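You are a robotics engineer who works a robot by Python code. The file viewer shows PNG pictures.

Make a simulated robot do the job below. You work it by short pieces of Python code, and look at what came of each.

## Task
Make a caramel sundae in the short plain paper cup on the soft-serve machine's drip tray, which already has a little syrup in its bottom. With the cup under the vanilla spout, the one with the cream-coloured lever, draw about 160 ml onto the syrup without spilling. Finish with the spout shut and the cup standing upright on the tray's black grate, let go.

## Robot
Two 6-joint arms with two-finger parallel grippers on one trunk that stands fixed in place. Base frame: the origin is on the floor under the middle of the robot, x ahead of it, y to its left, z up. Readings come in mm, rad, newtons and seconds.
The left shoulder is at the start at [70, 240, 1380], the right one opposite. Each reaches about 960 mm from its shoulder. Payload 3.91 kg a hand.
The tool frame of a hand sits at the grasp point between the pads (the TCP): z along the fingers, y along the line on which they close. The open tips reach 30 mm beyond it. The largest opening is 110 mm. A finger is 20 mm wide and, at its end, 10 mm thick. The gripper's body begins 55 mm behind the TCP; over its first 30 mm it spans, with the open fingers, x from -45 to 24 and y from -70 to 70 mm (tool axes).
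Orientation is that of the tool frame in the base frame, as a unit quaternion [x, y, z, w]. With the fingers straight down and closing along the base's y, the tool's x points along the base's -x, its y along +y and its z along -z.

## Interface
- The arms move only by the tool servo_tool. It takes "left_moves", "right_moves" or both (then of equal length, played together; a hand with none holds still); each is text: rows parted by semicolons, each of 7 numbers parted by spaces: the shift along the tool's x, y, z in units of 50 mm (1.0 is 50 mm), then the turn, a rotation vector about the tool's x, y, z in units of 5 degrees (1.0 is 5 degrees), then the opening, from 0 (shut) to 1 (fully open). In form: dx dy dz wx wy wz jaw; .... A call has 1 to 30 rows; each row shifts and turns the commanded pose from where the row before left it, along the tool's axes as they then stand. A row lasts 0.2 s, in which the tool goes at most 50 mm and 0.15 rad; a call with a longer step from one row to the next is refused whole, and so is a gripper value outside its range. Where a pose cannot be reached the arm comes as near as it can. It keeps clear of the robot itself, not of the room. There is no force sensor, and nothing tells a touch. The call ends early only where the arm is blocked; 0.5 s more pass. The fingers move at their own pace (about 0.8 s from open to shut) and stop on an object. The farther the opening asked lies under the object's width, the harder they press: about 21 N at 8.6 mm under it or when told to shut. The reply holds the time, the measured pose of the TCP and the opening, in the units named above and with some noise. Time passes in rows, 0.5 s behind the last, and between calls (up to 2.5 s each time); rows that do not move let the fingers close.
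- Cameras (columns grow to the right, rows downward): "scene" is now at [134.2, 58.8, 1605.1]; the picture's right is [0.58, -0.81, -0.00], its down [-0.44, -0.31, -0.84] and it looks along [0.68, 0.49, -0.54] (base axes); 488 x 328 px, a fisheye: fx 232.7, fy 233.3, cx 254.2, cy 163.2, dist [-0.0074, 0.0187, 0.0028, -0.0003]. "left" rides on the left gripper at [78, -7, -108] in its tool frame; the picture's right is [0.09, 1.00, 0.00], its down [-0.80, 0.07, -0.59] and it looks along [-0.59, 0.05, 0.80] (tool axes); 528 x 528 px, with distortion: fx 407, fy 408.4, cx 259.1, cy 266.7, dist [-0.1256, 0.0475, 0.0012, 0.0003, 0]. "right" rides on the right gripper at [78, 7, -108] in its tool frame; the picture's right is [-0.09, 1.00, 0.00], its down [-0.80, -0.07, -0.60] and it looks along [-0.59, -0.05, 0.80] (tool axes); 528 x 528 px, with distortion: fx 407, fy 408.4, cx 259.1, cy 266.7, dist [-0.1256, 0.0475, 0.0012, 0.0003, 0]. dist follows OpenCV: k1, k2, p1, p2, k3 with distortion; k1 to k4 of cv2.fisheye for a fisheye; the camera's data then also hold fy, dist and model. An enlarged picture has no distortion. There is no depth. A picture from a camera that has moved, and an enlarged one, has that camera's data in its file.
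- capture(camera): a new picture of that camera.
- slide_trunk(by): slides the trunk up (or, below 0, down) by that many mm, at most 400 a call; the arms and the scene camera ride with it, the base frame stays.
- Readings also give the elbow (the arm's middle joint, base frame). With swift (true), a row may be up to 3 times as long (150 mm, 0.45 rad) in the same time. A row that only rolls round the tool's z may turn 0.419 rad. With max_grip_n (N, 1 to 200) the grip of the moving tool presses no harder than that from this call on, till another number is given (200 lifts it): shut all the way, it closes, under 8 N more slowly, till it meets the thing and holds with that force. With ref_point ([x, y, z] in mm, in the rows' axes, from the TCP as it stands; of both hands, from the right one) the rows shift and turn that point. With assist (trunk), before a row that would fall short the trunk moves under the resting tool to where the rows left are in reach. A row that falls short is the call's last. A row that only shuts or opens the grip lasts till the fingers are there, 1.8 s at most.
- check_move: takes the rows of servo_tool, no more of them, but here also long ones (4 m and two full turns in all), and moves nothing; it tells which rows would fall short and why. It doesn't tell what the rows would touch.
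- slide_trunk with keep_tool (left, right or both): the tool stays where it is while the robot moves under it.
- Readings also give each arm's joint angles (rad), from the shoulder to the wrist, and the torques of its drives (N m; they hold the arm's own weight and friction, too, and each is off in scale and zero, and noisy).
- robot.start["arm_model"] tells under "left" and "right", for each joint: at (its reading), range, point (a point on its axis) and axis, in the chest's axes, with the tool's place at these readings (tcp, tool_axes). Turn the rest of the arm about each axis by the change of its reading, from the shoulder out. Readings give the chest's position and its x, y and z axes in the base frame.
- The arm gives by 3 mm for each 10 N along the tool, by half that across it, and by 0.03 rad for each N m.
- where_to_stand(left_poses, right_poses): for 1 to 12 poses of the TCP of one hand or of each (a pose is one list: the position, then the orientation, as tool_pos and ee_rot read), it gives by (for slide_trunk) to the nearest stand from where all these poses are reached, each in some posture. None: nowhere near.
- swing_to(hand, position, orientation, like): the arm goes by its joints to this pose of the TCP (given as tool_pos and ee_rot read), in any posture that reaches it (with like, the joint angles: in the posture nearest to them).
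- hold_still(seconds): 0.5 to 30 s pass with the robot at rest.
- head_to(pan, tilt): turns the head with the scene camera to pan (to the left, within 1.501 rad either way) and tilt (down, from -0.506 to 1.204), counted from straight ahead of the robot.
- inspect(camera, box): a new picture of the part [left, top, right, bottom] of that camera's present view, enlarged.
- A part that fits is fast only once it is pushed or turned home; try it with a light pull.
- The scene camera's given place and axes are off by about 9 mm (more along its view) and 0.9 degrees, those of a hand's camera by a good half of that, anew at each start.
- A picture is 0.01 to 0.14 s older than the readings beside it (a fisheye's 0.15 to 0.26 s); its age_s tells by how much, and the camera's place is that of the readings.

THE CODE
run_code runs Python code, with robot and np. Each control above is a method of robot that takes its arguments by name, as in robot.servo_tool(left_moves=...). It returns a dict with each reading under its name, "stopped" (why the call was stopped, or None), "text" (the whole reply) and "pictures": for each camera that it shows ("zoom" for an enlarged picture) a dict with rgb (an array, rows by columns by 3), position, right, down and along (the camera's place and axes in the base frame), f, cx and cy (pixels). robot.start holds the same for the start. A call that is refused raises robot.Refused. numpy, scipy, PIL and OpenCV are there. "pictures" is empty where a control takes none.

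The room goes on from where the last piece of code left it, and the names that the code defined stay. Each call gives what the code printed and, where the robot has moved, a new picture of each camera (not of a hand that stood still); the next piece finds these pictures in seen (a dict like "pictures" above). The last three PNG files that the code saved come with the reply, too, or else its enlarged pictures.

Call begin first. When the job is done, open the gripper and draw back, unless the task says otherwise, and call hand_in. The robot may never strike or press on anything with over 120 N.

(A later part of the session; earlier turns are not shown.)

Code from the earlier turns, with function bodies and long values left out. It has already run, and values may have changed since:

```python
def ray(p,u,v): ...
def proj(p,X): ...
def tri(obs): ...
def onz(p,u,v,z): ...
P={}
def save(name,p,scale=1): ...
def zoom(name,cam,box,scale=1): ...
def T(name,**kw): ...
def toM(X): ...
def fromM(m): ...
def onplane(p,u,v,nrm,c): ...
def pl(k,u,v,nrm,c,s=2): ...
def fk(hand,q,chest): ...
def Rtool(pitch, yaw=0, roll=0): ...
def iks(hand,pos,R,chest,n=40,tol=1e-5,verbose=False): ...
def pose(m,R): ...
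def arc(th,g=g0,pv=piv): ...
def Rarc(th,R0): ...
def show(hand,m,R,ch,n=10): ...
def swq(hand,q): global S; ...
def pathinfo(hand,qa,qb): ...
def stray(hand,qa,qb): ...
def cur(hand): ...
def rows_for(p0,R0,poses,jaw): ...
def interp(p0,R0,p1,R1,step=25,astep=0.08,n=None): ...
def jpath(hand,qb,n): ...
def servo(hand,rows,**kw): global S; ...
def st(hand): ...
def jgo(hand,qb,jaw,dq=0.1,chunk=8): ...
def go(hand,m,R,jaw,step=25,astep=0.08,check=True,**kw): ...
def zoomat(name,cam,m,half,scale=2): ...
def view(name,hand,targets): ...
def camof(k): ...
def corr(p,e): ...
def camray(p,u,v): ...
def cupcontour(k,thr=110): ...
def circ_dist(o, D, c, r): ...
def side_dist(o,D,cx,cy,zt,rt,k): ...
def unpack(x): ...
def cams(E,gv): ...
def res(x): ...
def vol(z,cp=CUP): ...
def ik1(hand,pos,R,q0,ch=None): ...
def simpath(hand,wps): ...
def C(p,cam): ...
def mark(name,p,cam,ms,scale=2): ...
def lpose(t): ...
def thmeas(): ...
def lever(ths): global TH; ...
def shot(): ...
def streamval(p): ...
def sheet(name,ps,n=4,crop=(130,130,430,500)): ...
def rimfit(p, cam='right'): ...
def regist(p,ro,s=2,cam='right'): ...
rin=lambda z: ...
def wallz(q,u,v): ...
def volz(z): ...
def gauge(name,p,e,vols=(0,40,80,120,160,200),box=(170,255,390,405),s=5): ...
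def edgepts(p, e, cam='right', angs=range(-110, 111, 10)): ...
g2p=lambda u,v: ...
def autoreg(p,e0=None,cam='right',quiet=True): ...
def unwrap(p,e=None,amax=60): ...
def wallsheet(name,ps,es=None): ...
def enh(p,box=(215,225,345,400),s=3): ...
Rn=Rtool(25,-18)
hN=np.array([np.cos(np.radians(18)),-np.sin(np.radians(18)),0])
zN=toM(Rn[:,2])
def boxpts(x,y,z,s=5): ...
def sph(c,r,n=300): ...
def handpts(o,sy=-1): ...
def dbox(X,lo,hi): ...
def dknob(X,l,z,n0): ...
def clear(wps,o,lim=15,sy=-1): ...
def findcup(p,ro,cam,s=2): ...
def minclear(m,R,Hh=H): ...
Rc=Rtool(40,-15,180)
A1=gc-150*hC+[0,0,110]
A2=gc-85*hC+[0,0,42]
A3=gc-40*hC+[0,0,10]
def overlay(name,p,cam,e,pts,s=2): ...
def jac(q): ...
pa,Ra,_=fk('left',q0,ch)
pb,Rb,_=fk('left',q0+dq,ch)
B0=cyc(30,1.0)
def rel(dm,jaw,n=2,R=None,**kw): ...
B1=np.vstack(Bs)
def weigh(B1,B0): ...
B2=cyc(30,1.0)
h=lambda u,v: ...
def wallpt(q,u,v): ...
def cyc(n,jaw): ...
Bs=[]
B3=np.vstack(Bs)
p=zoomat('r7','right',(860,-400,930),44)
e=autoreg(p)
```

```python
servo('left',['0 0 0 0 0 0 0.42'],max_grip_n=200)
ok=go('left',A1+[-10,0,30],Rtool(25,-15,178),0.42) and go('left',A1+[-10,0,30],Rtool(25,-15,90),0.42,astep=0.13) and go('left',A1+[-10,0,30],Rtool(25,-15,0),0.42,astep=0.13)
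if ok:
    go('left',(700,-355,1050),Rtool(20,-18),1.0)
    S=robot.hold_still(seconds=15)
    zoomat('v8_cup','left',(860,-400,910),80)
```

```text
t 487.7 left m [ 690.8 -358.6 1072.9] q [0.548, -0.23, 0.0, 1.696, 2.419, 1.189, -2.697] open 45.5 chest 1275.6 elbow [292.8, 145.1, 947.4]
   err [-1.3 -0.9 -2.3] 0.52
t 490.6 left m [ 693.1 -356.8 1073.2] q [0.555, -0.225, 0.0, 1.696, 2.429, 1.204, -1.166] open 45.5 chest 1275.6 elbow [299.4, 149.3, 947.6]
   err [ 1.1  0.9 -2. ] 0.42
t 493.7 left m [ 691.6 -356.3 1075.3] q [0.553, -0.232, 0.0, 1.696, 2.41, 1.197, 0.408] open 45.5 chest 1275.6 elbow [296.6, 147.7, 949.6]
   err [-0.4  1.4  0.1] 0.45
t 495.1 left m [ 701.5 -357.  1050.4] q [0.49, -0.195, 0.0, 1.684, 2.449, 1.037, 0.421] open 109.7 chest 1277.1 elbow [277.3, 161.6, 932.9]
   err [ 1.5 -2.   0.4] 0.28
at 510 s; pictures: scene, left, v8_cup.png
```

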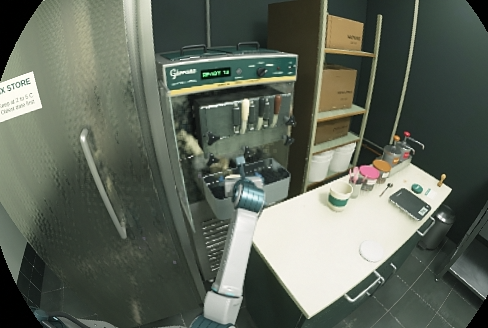

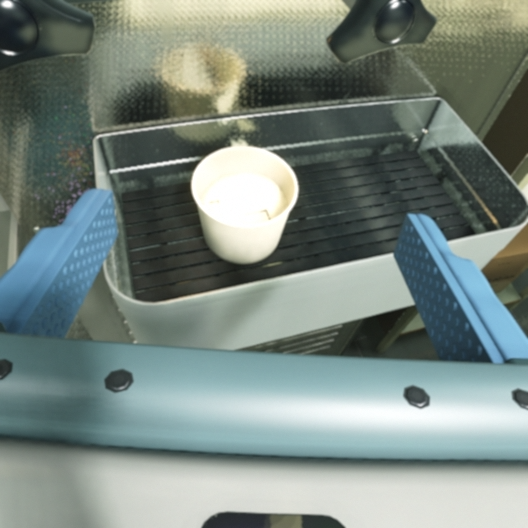

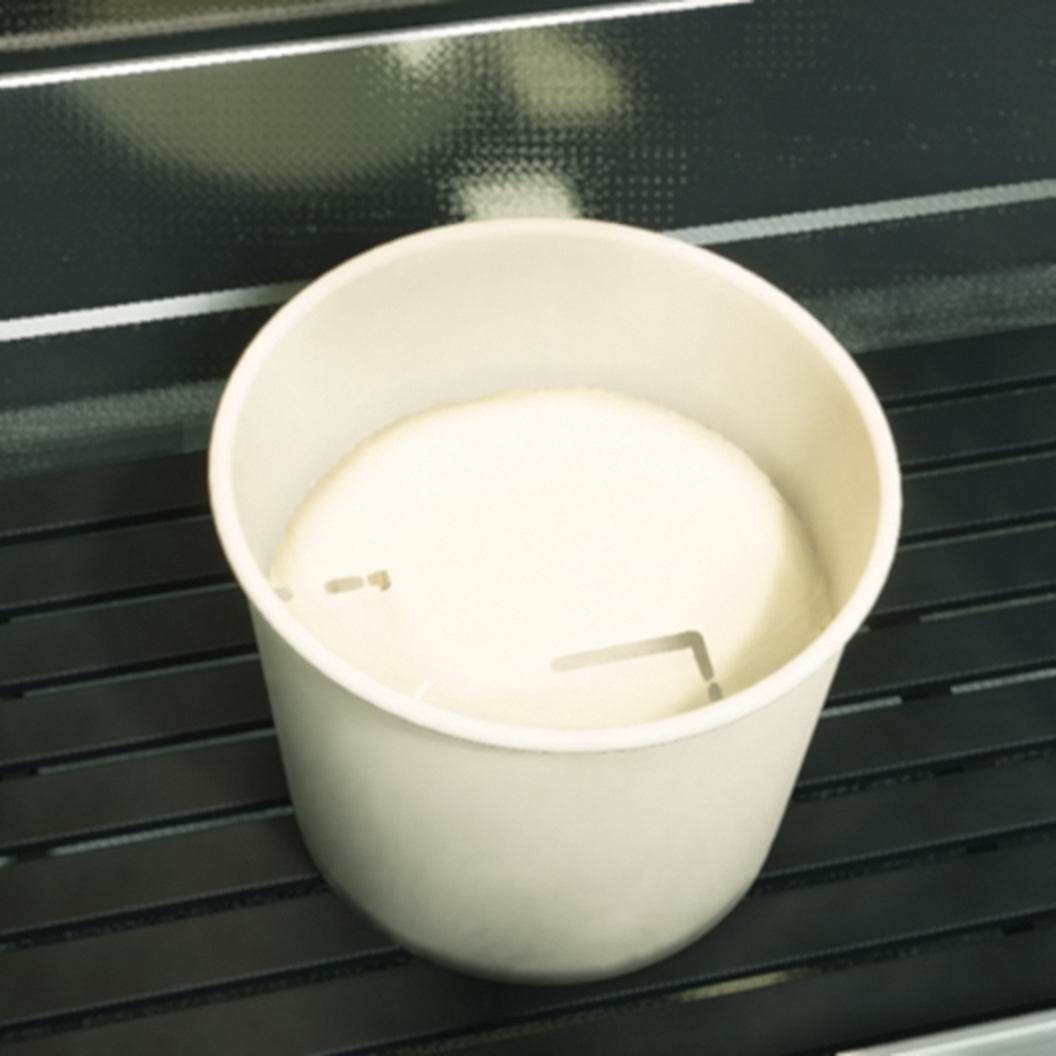

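```python
servo('left',['0 0 0 0 0 0 0'])
cm3=np.array([858.5,-400.3,929.3]);touch=cm3-44.8*hN-30*zN;touch[2]=944
ok=go('left',touch-50*zN+np.array([0,0,10]),Rn,0.0,step=20) and go('left',touch-20*hN,Rn,0.0,step=8)
zoom('n0','left',[150,30,380,260],2)
if ok:
    go('left',touch-4*hN,Rn,0.0,step=6)
    go('left',touch+6*hN,Rn,0.0,step=5)
    zoom('n1','left',[150,30,380,260],2)
    go('left',touch-20*hN,Rn,0.0,step=12)
    S=robot.hold_still(seconds=1.5)
    zoom('n2','left',[150,30,380,260],2)
```

```text
t 513.2 left m [ 744.5 -363.2  975.8] q [0.517, -0.099, 0.0, 1.468, 2.51, 0.963, 0.543] open 0.3 chest 1277.1 elbow [287.2, 200.4, 933.1]
   err [-2.4  0.8  0.7] 0.28
t 514.9 left m [ 773.  -372.1  942.5] q [0.555, -0.065, 0.0, 1.311, 2.489, 0.873, 0.641] open 0.3 chest 1277.1 elbow [305.6, 211.6, 940.3]
   err [ 2.  -0.2 -1.5] 0.49
t 516.1 left m [ 784.8 -377.7  943.8] q [0.586, -0.051, 0.0, 1.267, 2.506, 0.857, 0.637] open 0.3 chest 1277.1 elbow [310.8, 220.0, 946.3]
   err [-1.4 -0.8 -0.2] 0.29
t 517.2 left m [ 796.8 -379.4  945.4] q [0.616, -0.04, 0.0, 1.22, 2.508, 0.85, 0.637] open 0.3 chest 1277.2 elbow [326.6, 225.3, 953.6]
   err [1.  0.5 1.4] 0.64
t 518.3 left m [ 770.3 -371.6  943.2] q [0.55, -0.065, 0.0, 1.325, 2.505, 0.876, 0.623] open 0.3 chest 1277.1 elbow [301.3, 218.7, 937.9]
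   err [-0.8  0.3 -0.8] 0.42
at 520 s; pictures: scene, left, n0.png, n1.png, n2.png
```

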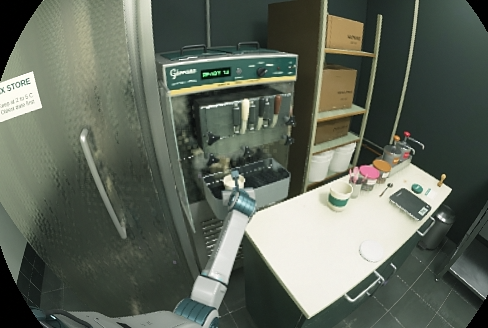

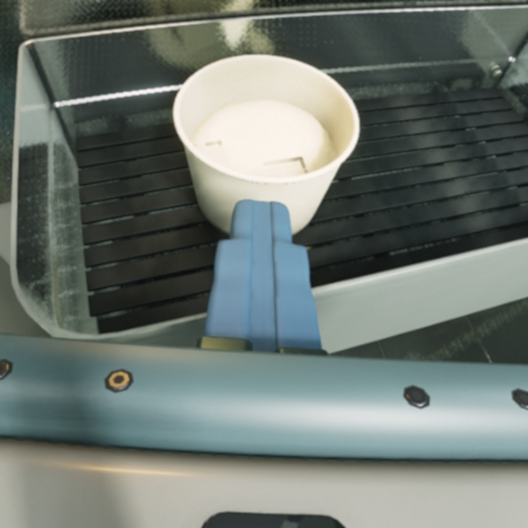

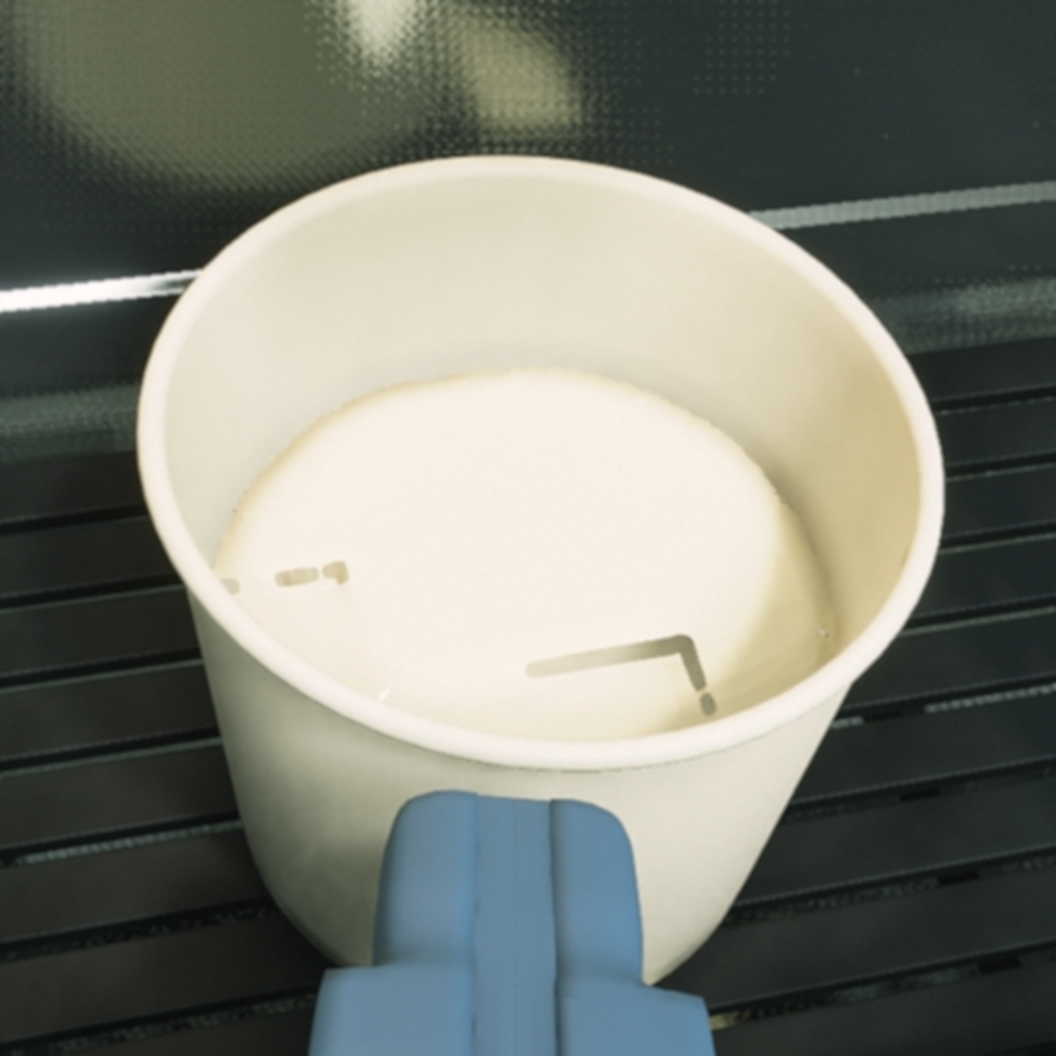

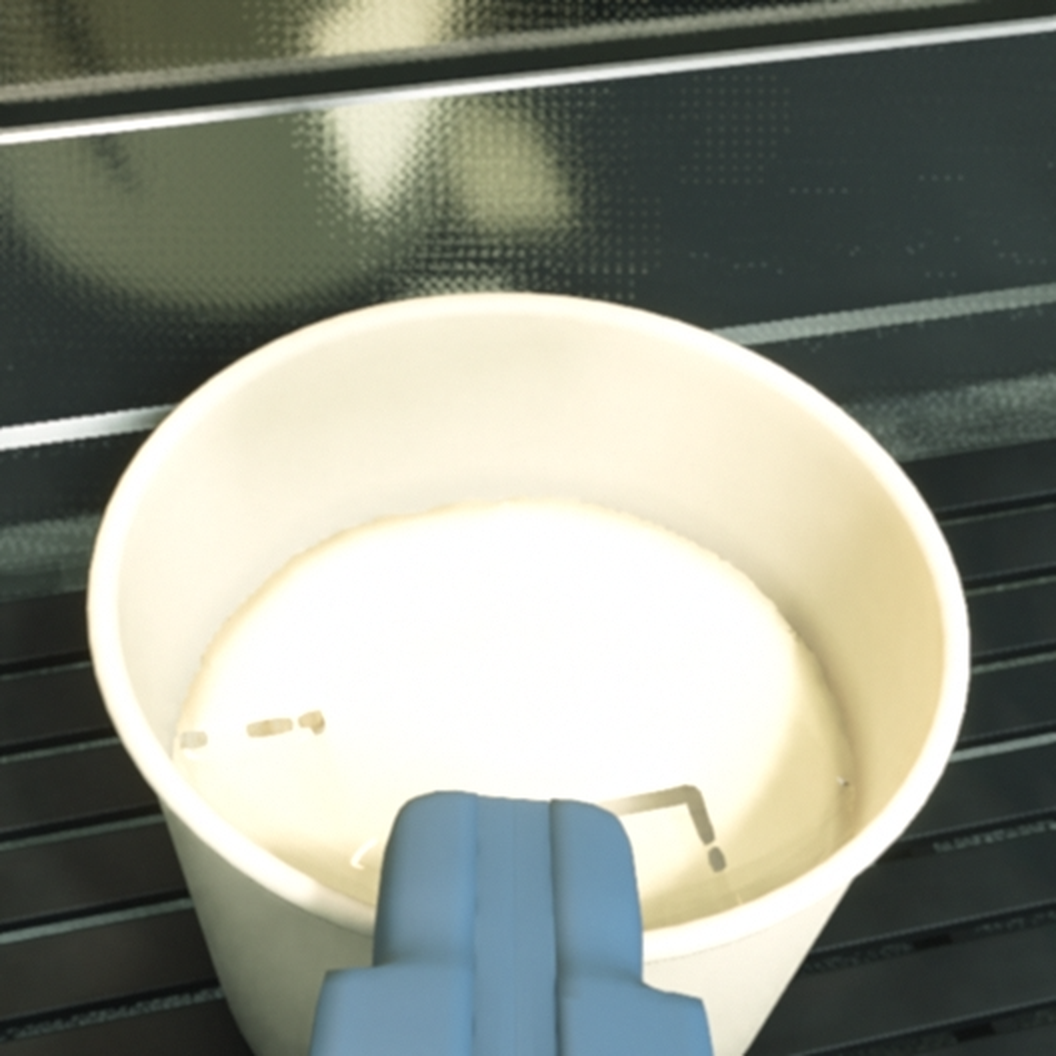

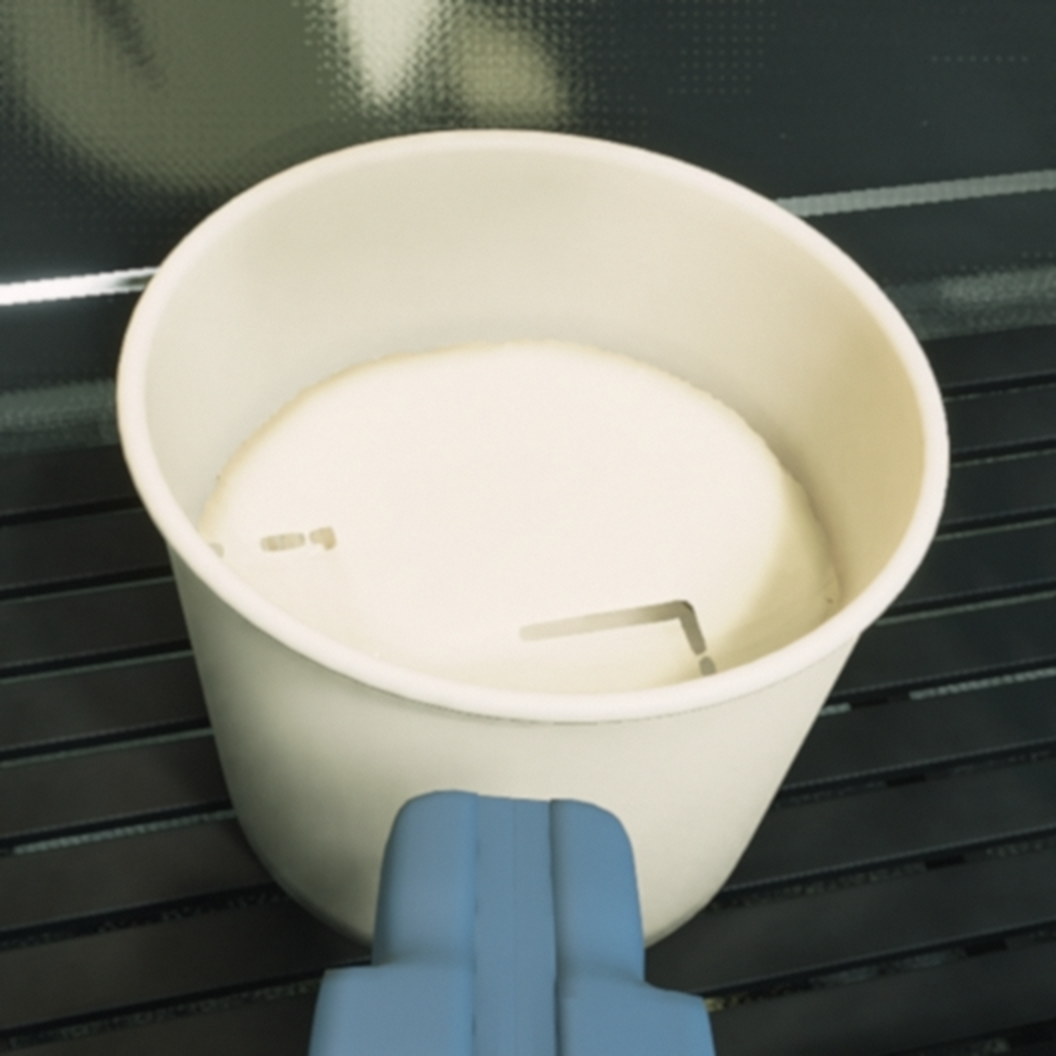

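```python
ok=go('left',touch-60*zN+[0,0,15],Rn,0.0,step=15) and go('left',(690,-335,1090),Rtool(15,-20),0.0) and go('left',(600,-230,1170),Rtool(-5,-24),1.0)
S=robot.hold_still(seconds=3)
zoomat('f1','right',(850,-440,940),95)
zoomat('f2','right',(800,-450,1290),110)
zoomat('f3','left',(800,-440,1190),130)
print(S['text'])
```

```text
t 521.0 left m [ 738.8 -360.8  985.7] q [0.517, -0.112, 0.0, 1.496, 2.505, 0.995, 0.529] open 0.3 chest 1277.1 elbow [291.0, 194.8, 933.6]
   err [0.5 0.5 1.3] 0.4
t 522.5 left m [ 690.3 -335.5 1089.1] q [0.459, -0.19, 0.0, 1.813, 2.489, 1.016, 0.337] open 0.3 chest 1277.1 elbow [266.5, 163.3, 924.7]
   err [ 0.3 -0.5 -0.9] 0.21
left hand would fall short: row 4, 5, 6, 7 (row 4: the arm would meet the robot's body; short by 24.0 mm and 0.052 rad; the last pose is in reach with the trunk moved by 50.0 mm; with assist the robot looks for a place from which the rows are in reach)
time: 525.5
left_tool_pos: [725.7, 250.9, 1089.0]
left_ee_rot: [0.775, 0.17, 0.595, -0.132]
left_opening: 0.3
left_joint angles: [0.459, -0.192, 0.0, 1.812, 2.489, 1.016, 0.339]
left_joint torques: [22.84, -5.84, -0.23, 6.09, -0.25, -0.74, -0.15]
left_elbow: [266.4, 164.8, 923.5]
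right_tool_pos: [632.1, -430.8, 1578.9]
right_ee_rot: [0.614, 0.437, 0.535, -0.381]
right_opening: 109.9
right_joint angles: [-0.436, 2.517, 0.0, 0.983, 0.874, 1.576, -1.517]
right_joint torques: [18.09, 14.02, -0.53, -10.26, 1.21, 0.03, -0.21]
right_elbow: [229.4, -478.0, 1571.9]
trunk travel left (down, up): [-773.0, 167.0]
chest position: [3.2, -1.9, 1277.1]
chest axes: [[1.0, 0.0, -0.003], [0.0, 1.0, 0.0014], [0.003, -0.0014, 1.0]]
head pan, tilt: [0.298, 0.55]
at 525 s; pictures: scene, left, f1.png, f2.png, f3.png
```

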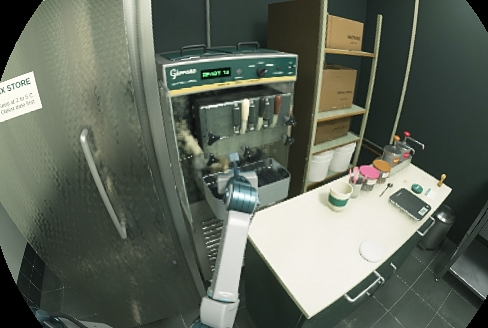

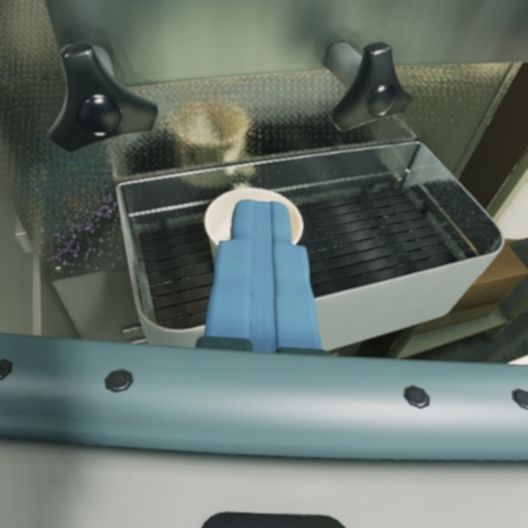

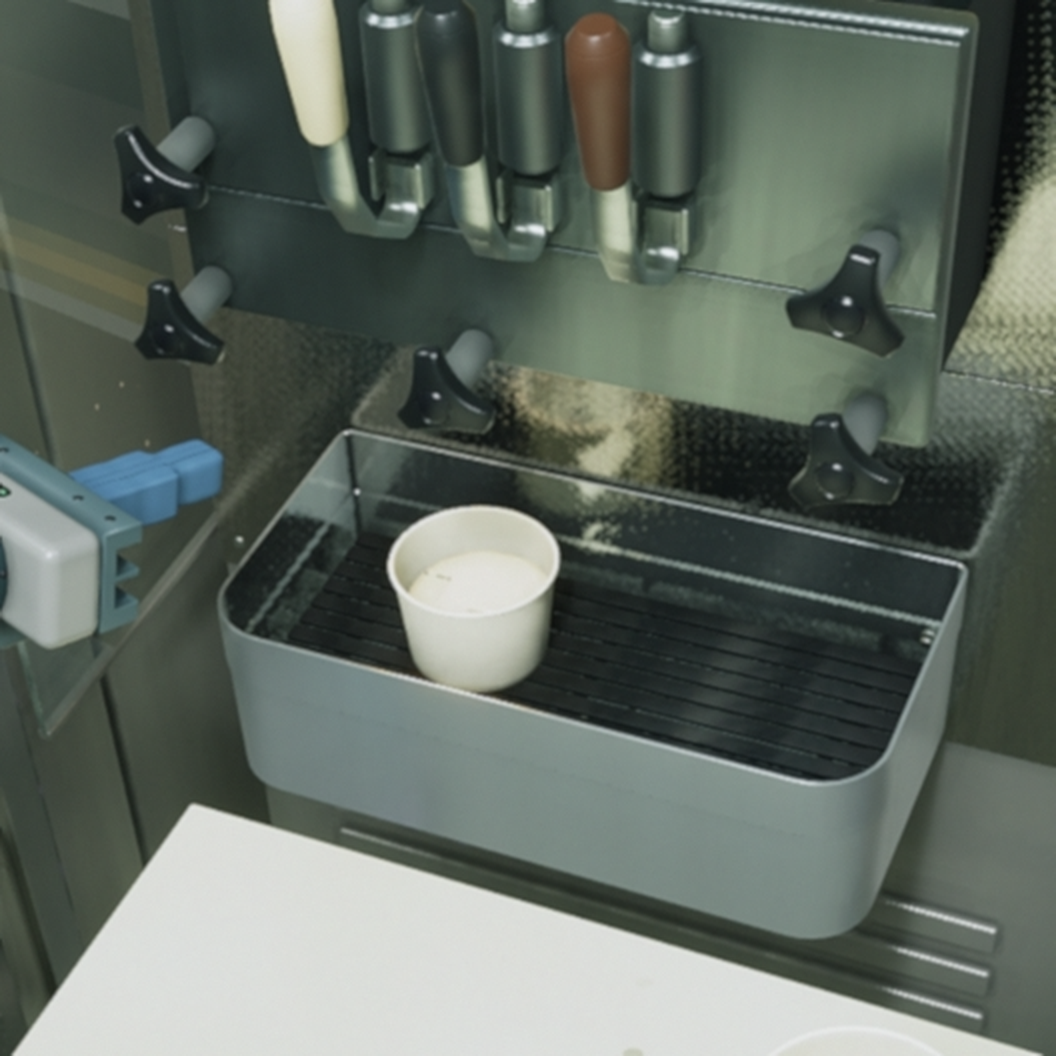

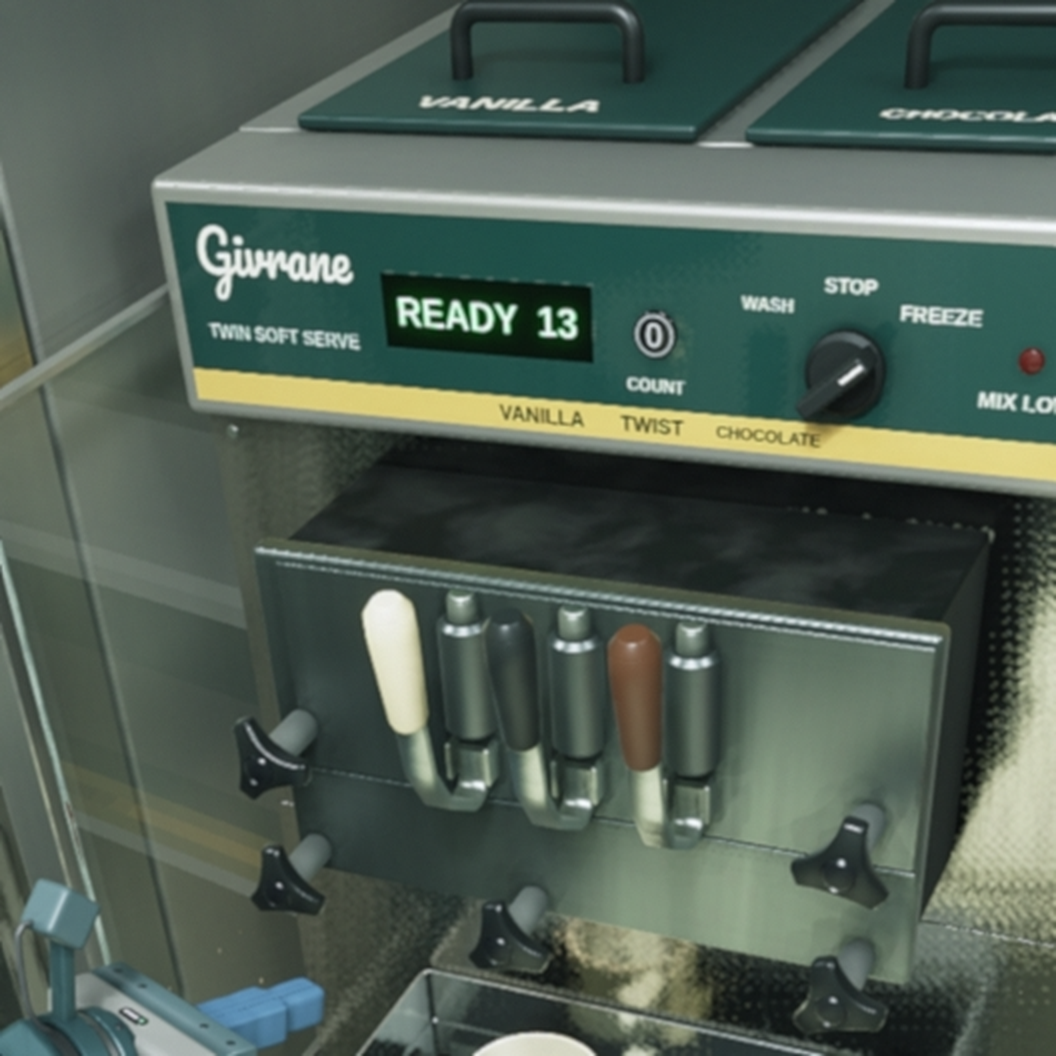

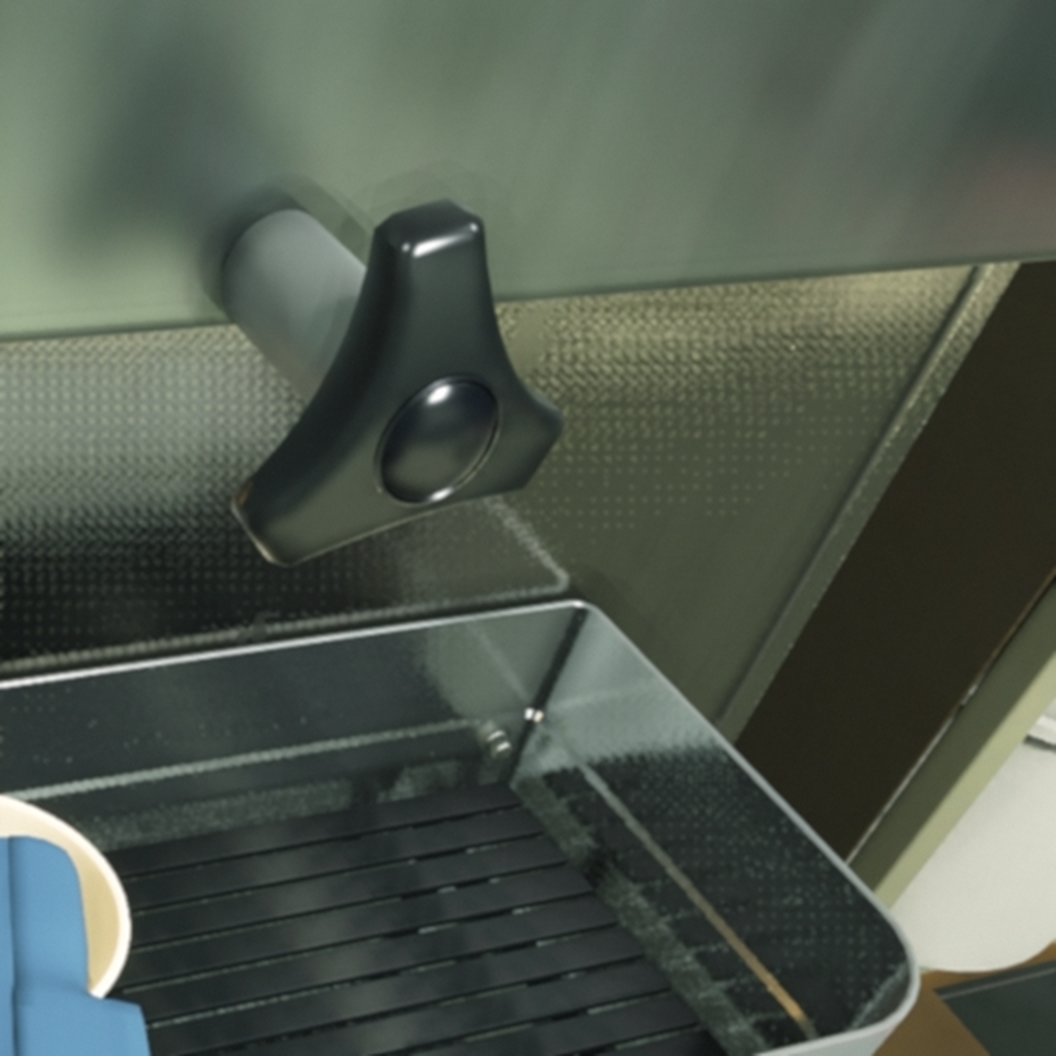

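```python
for m,R in [((620,-230,1140),Rtool(-15,-28)),((630,-250,1200),Rtool(0,-28)),((650,-290,1150),Rtool(5,-28))]:
    if go('left',m,R,1.0): break
S=robot.hold_still(seconds=2);st('left')
zoomat('f1','right',(850,-420,1050),130)
```

```text
t 527.3 left m [ 621.1 -230.7 1140.2] q [0.115, -0.072, 0.0, 2.168, 2.543, 0.497, 0.394] open 109.7 chest 1276.0 elbow [135.5, 209.6, 872.8]
   err [ 1.1 -0.7  0.2] 0.41
t 529.3 left m [ 621.1 -231.2 1139.8] q [0.115, -0.072, 0.0, 2.168, 2.541, 0.496, 0.396] open 109.7 chest 1275.9 elbow [135.5, 209.6, 872.8]
at 529 s; pictures: scene, left, f1.png
```

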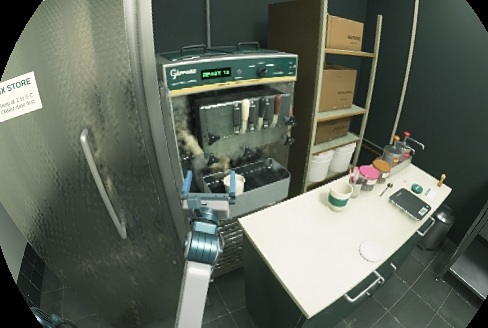

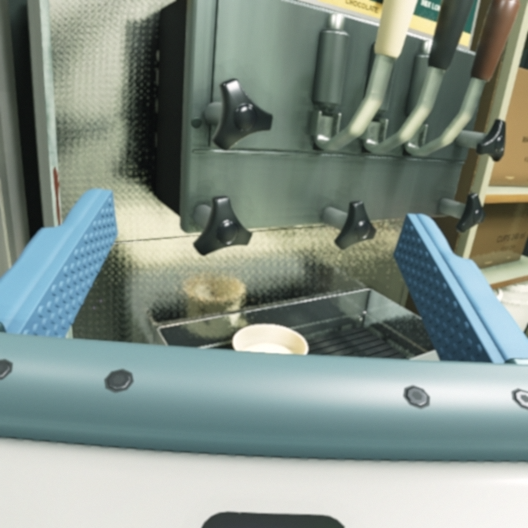

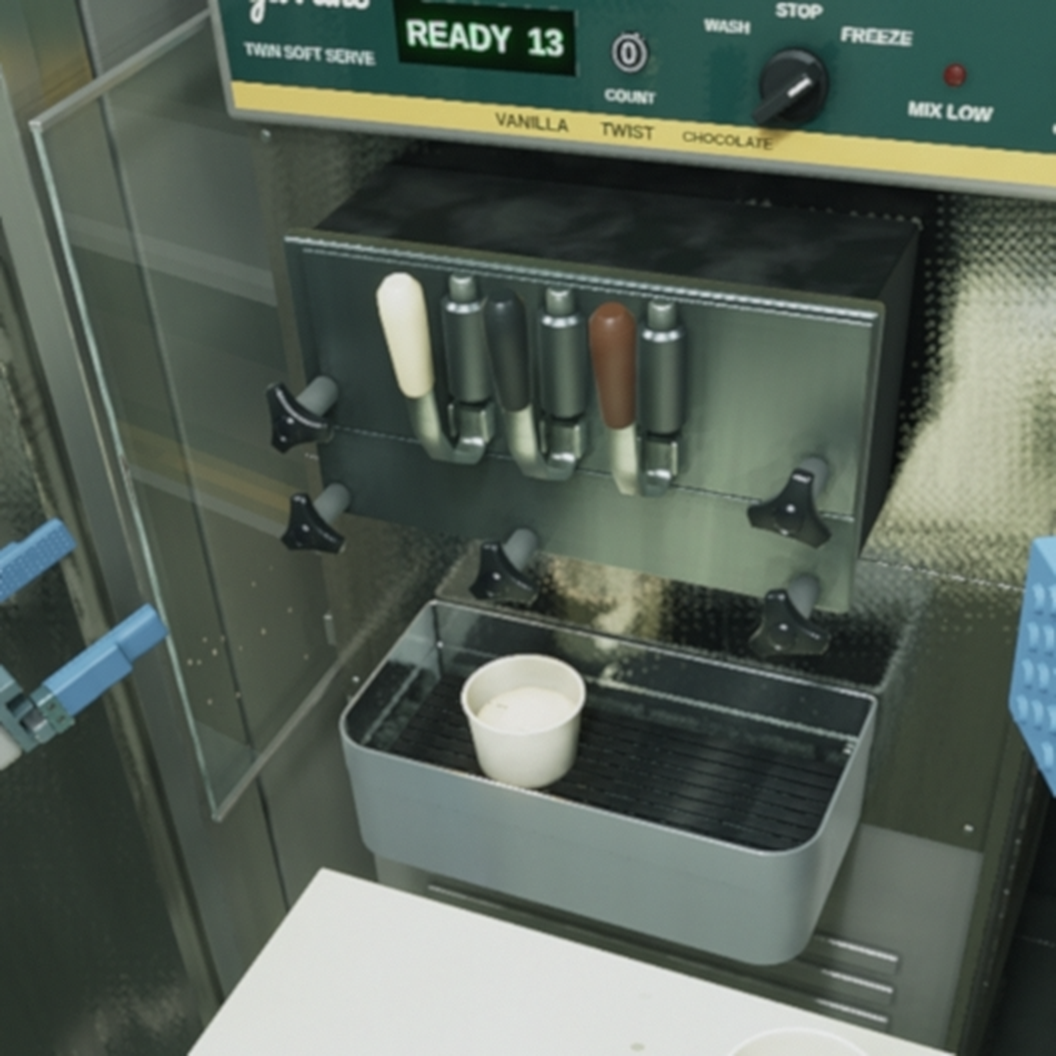

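Request:
hand_in()

```text
Handed in.
```

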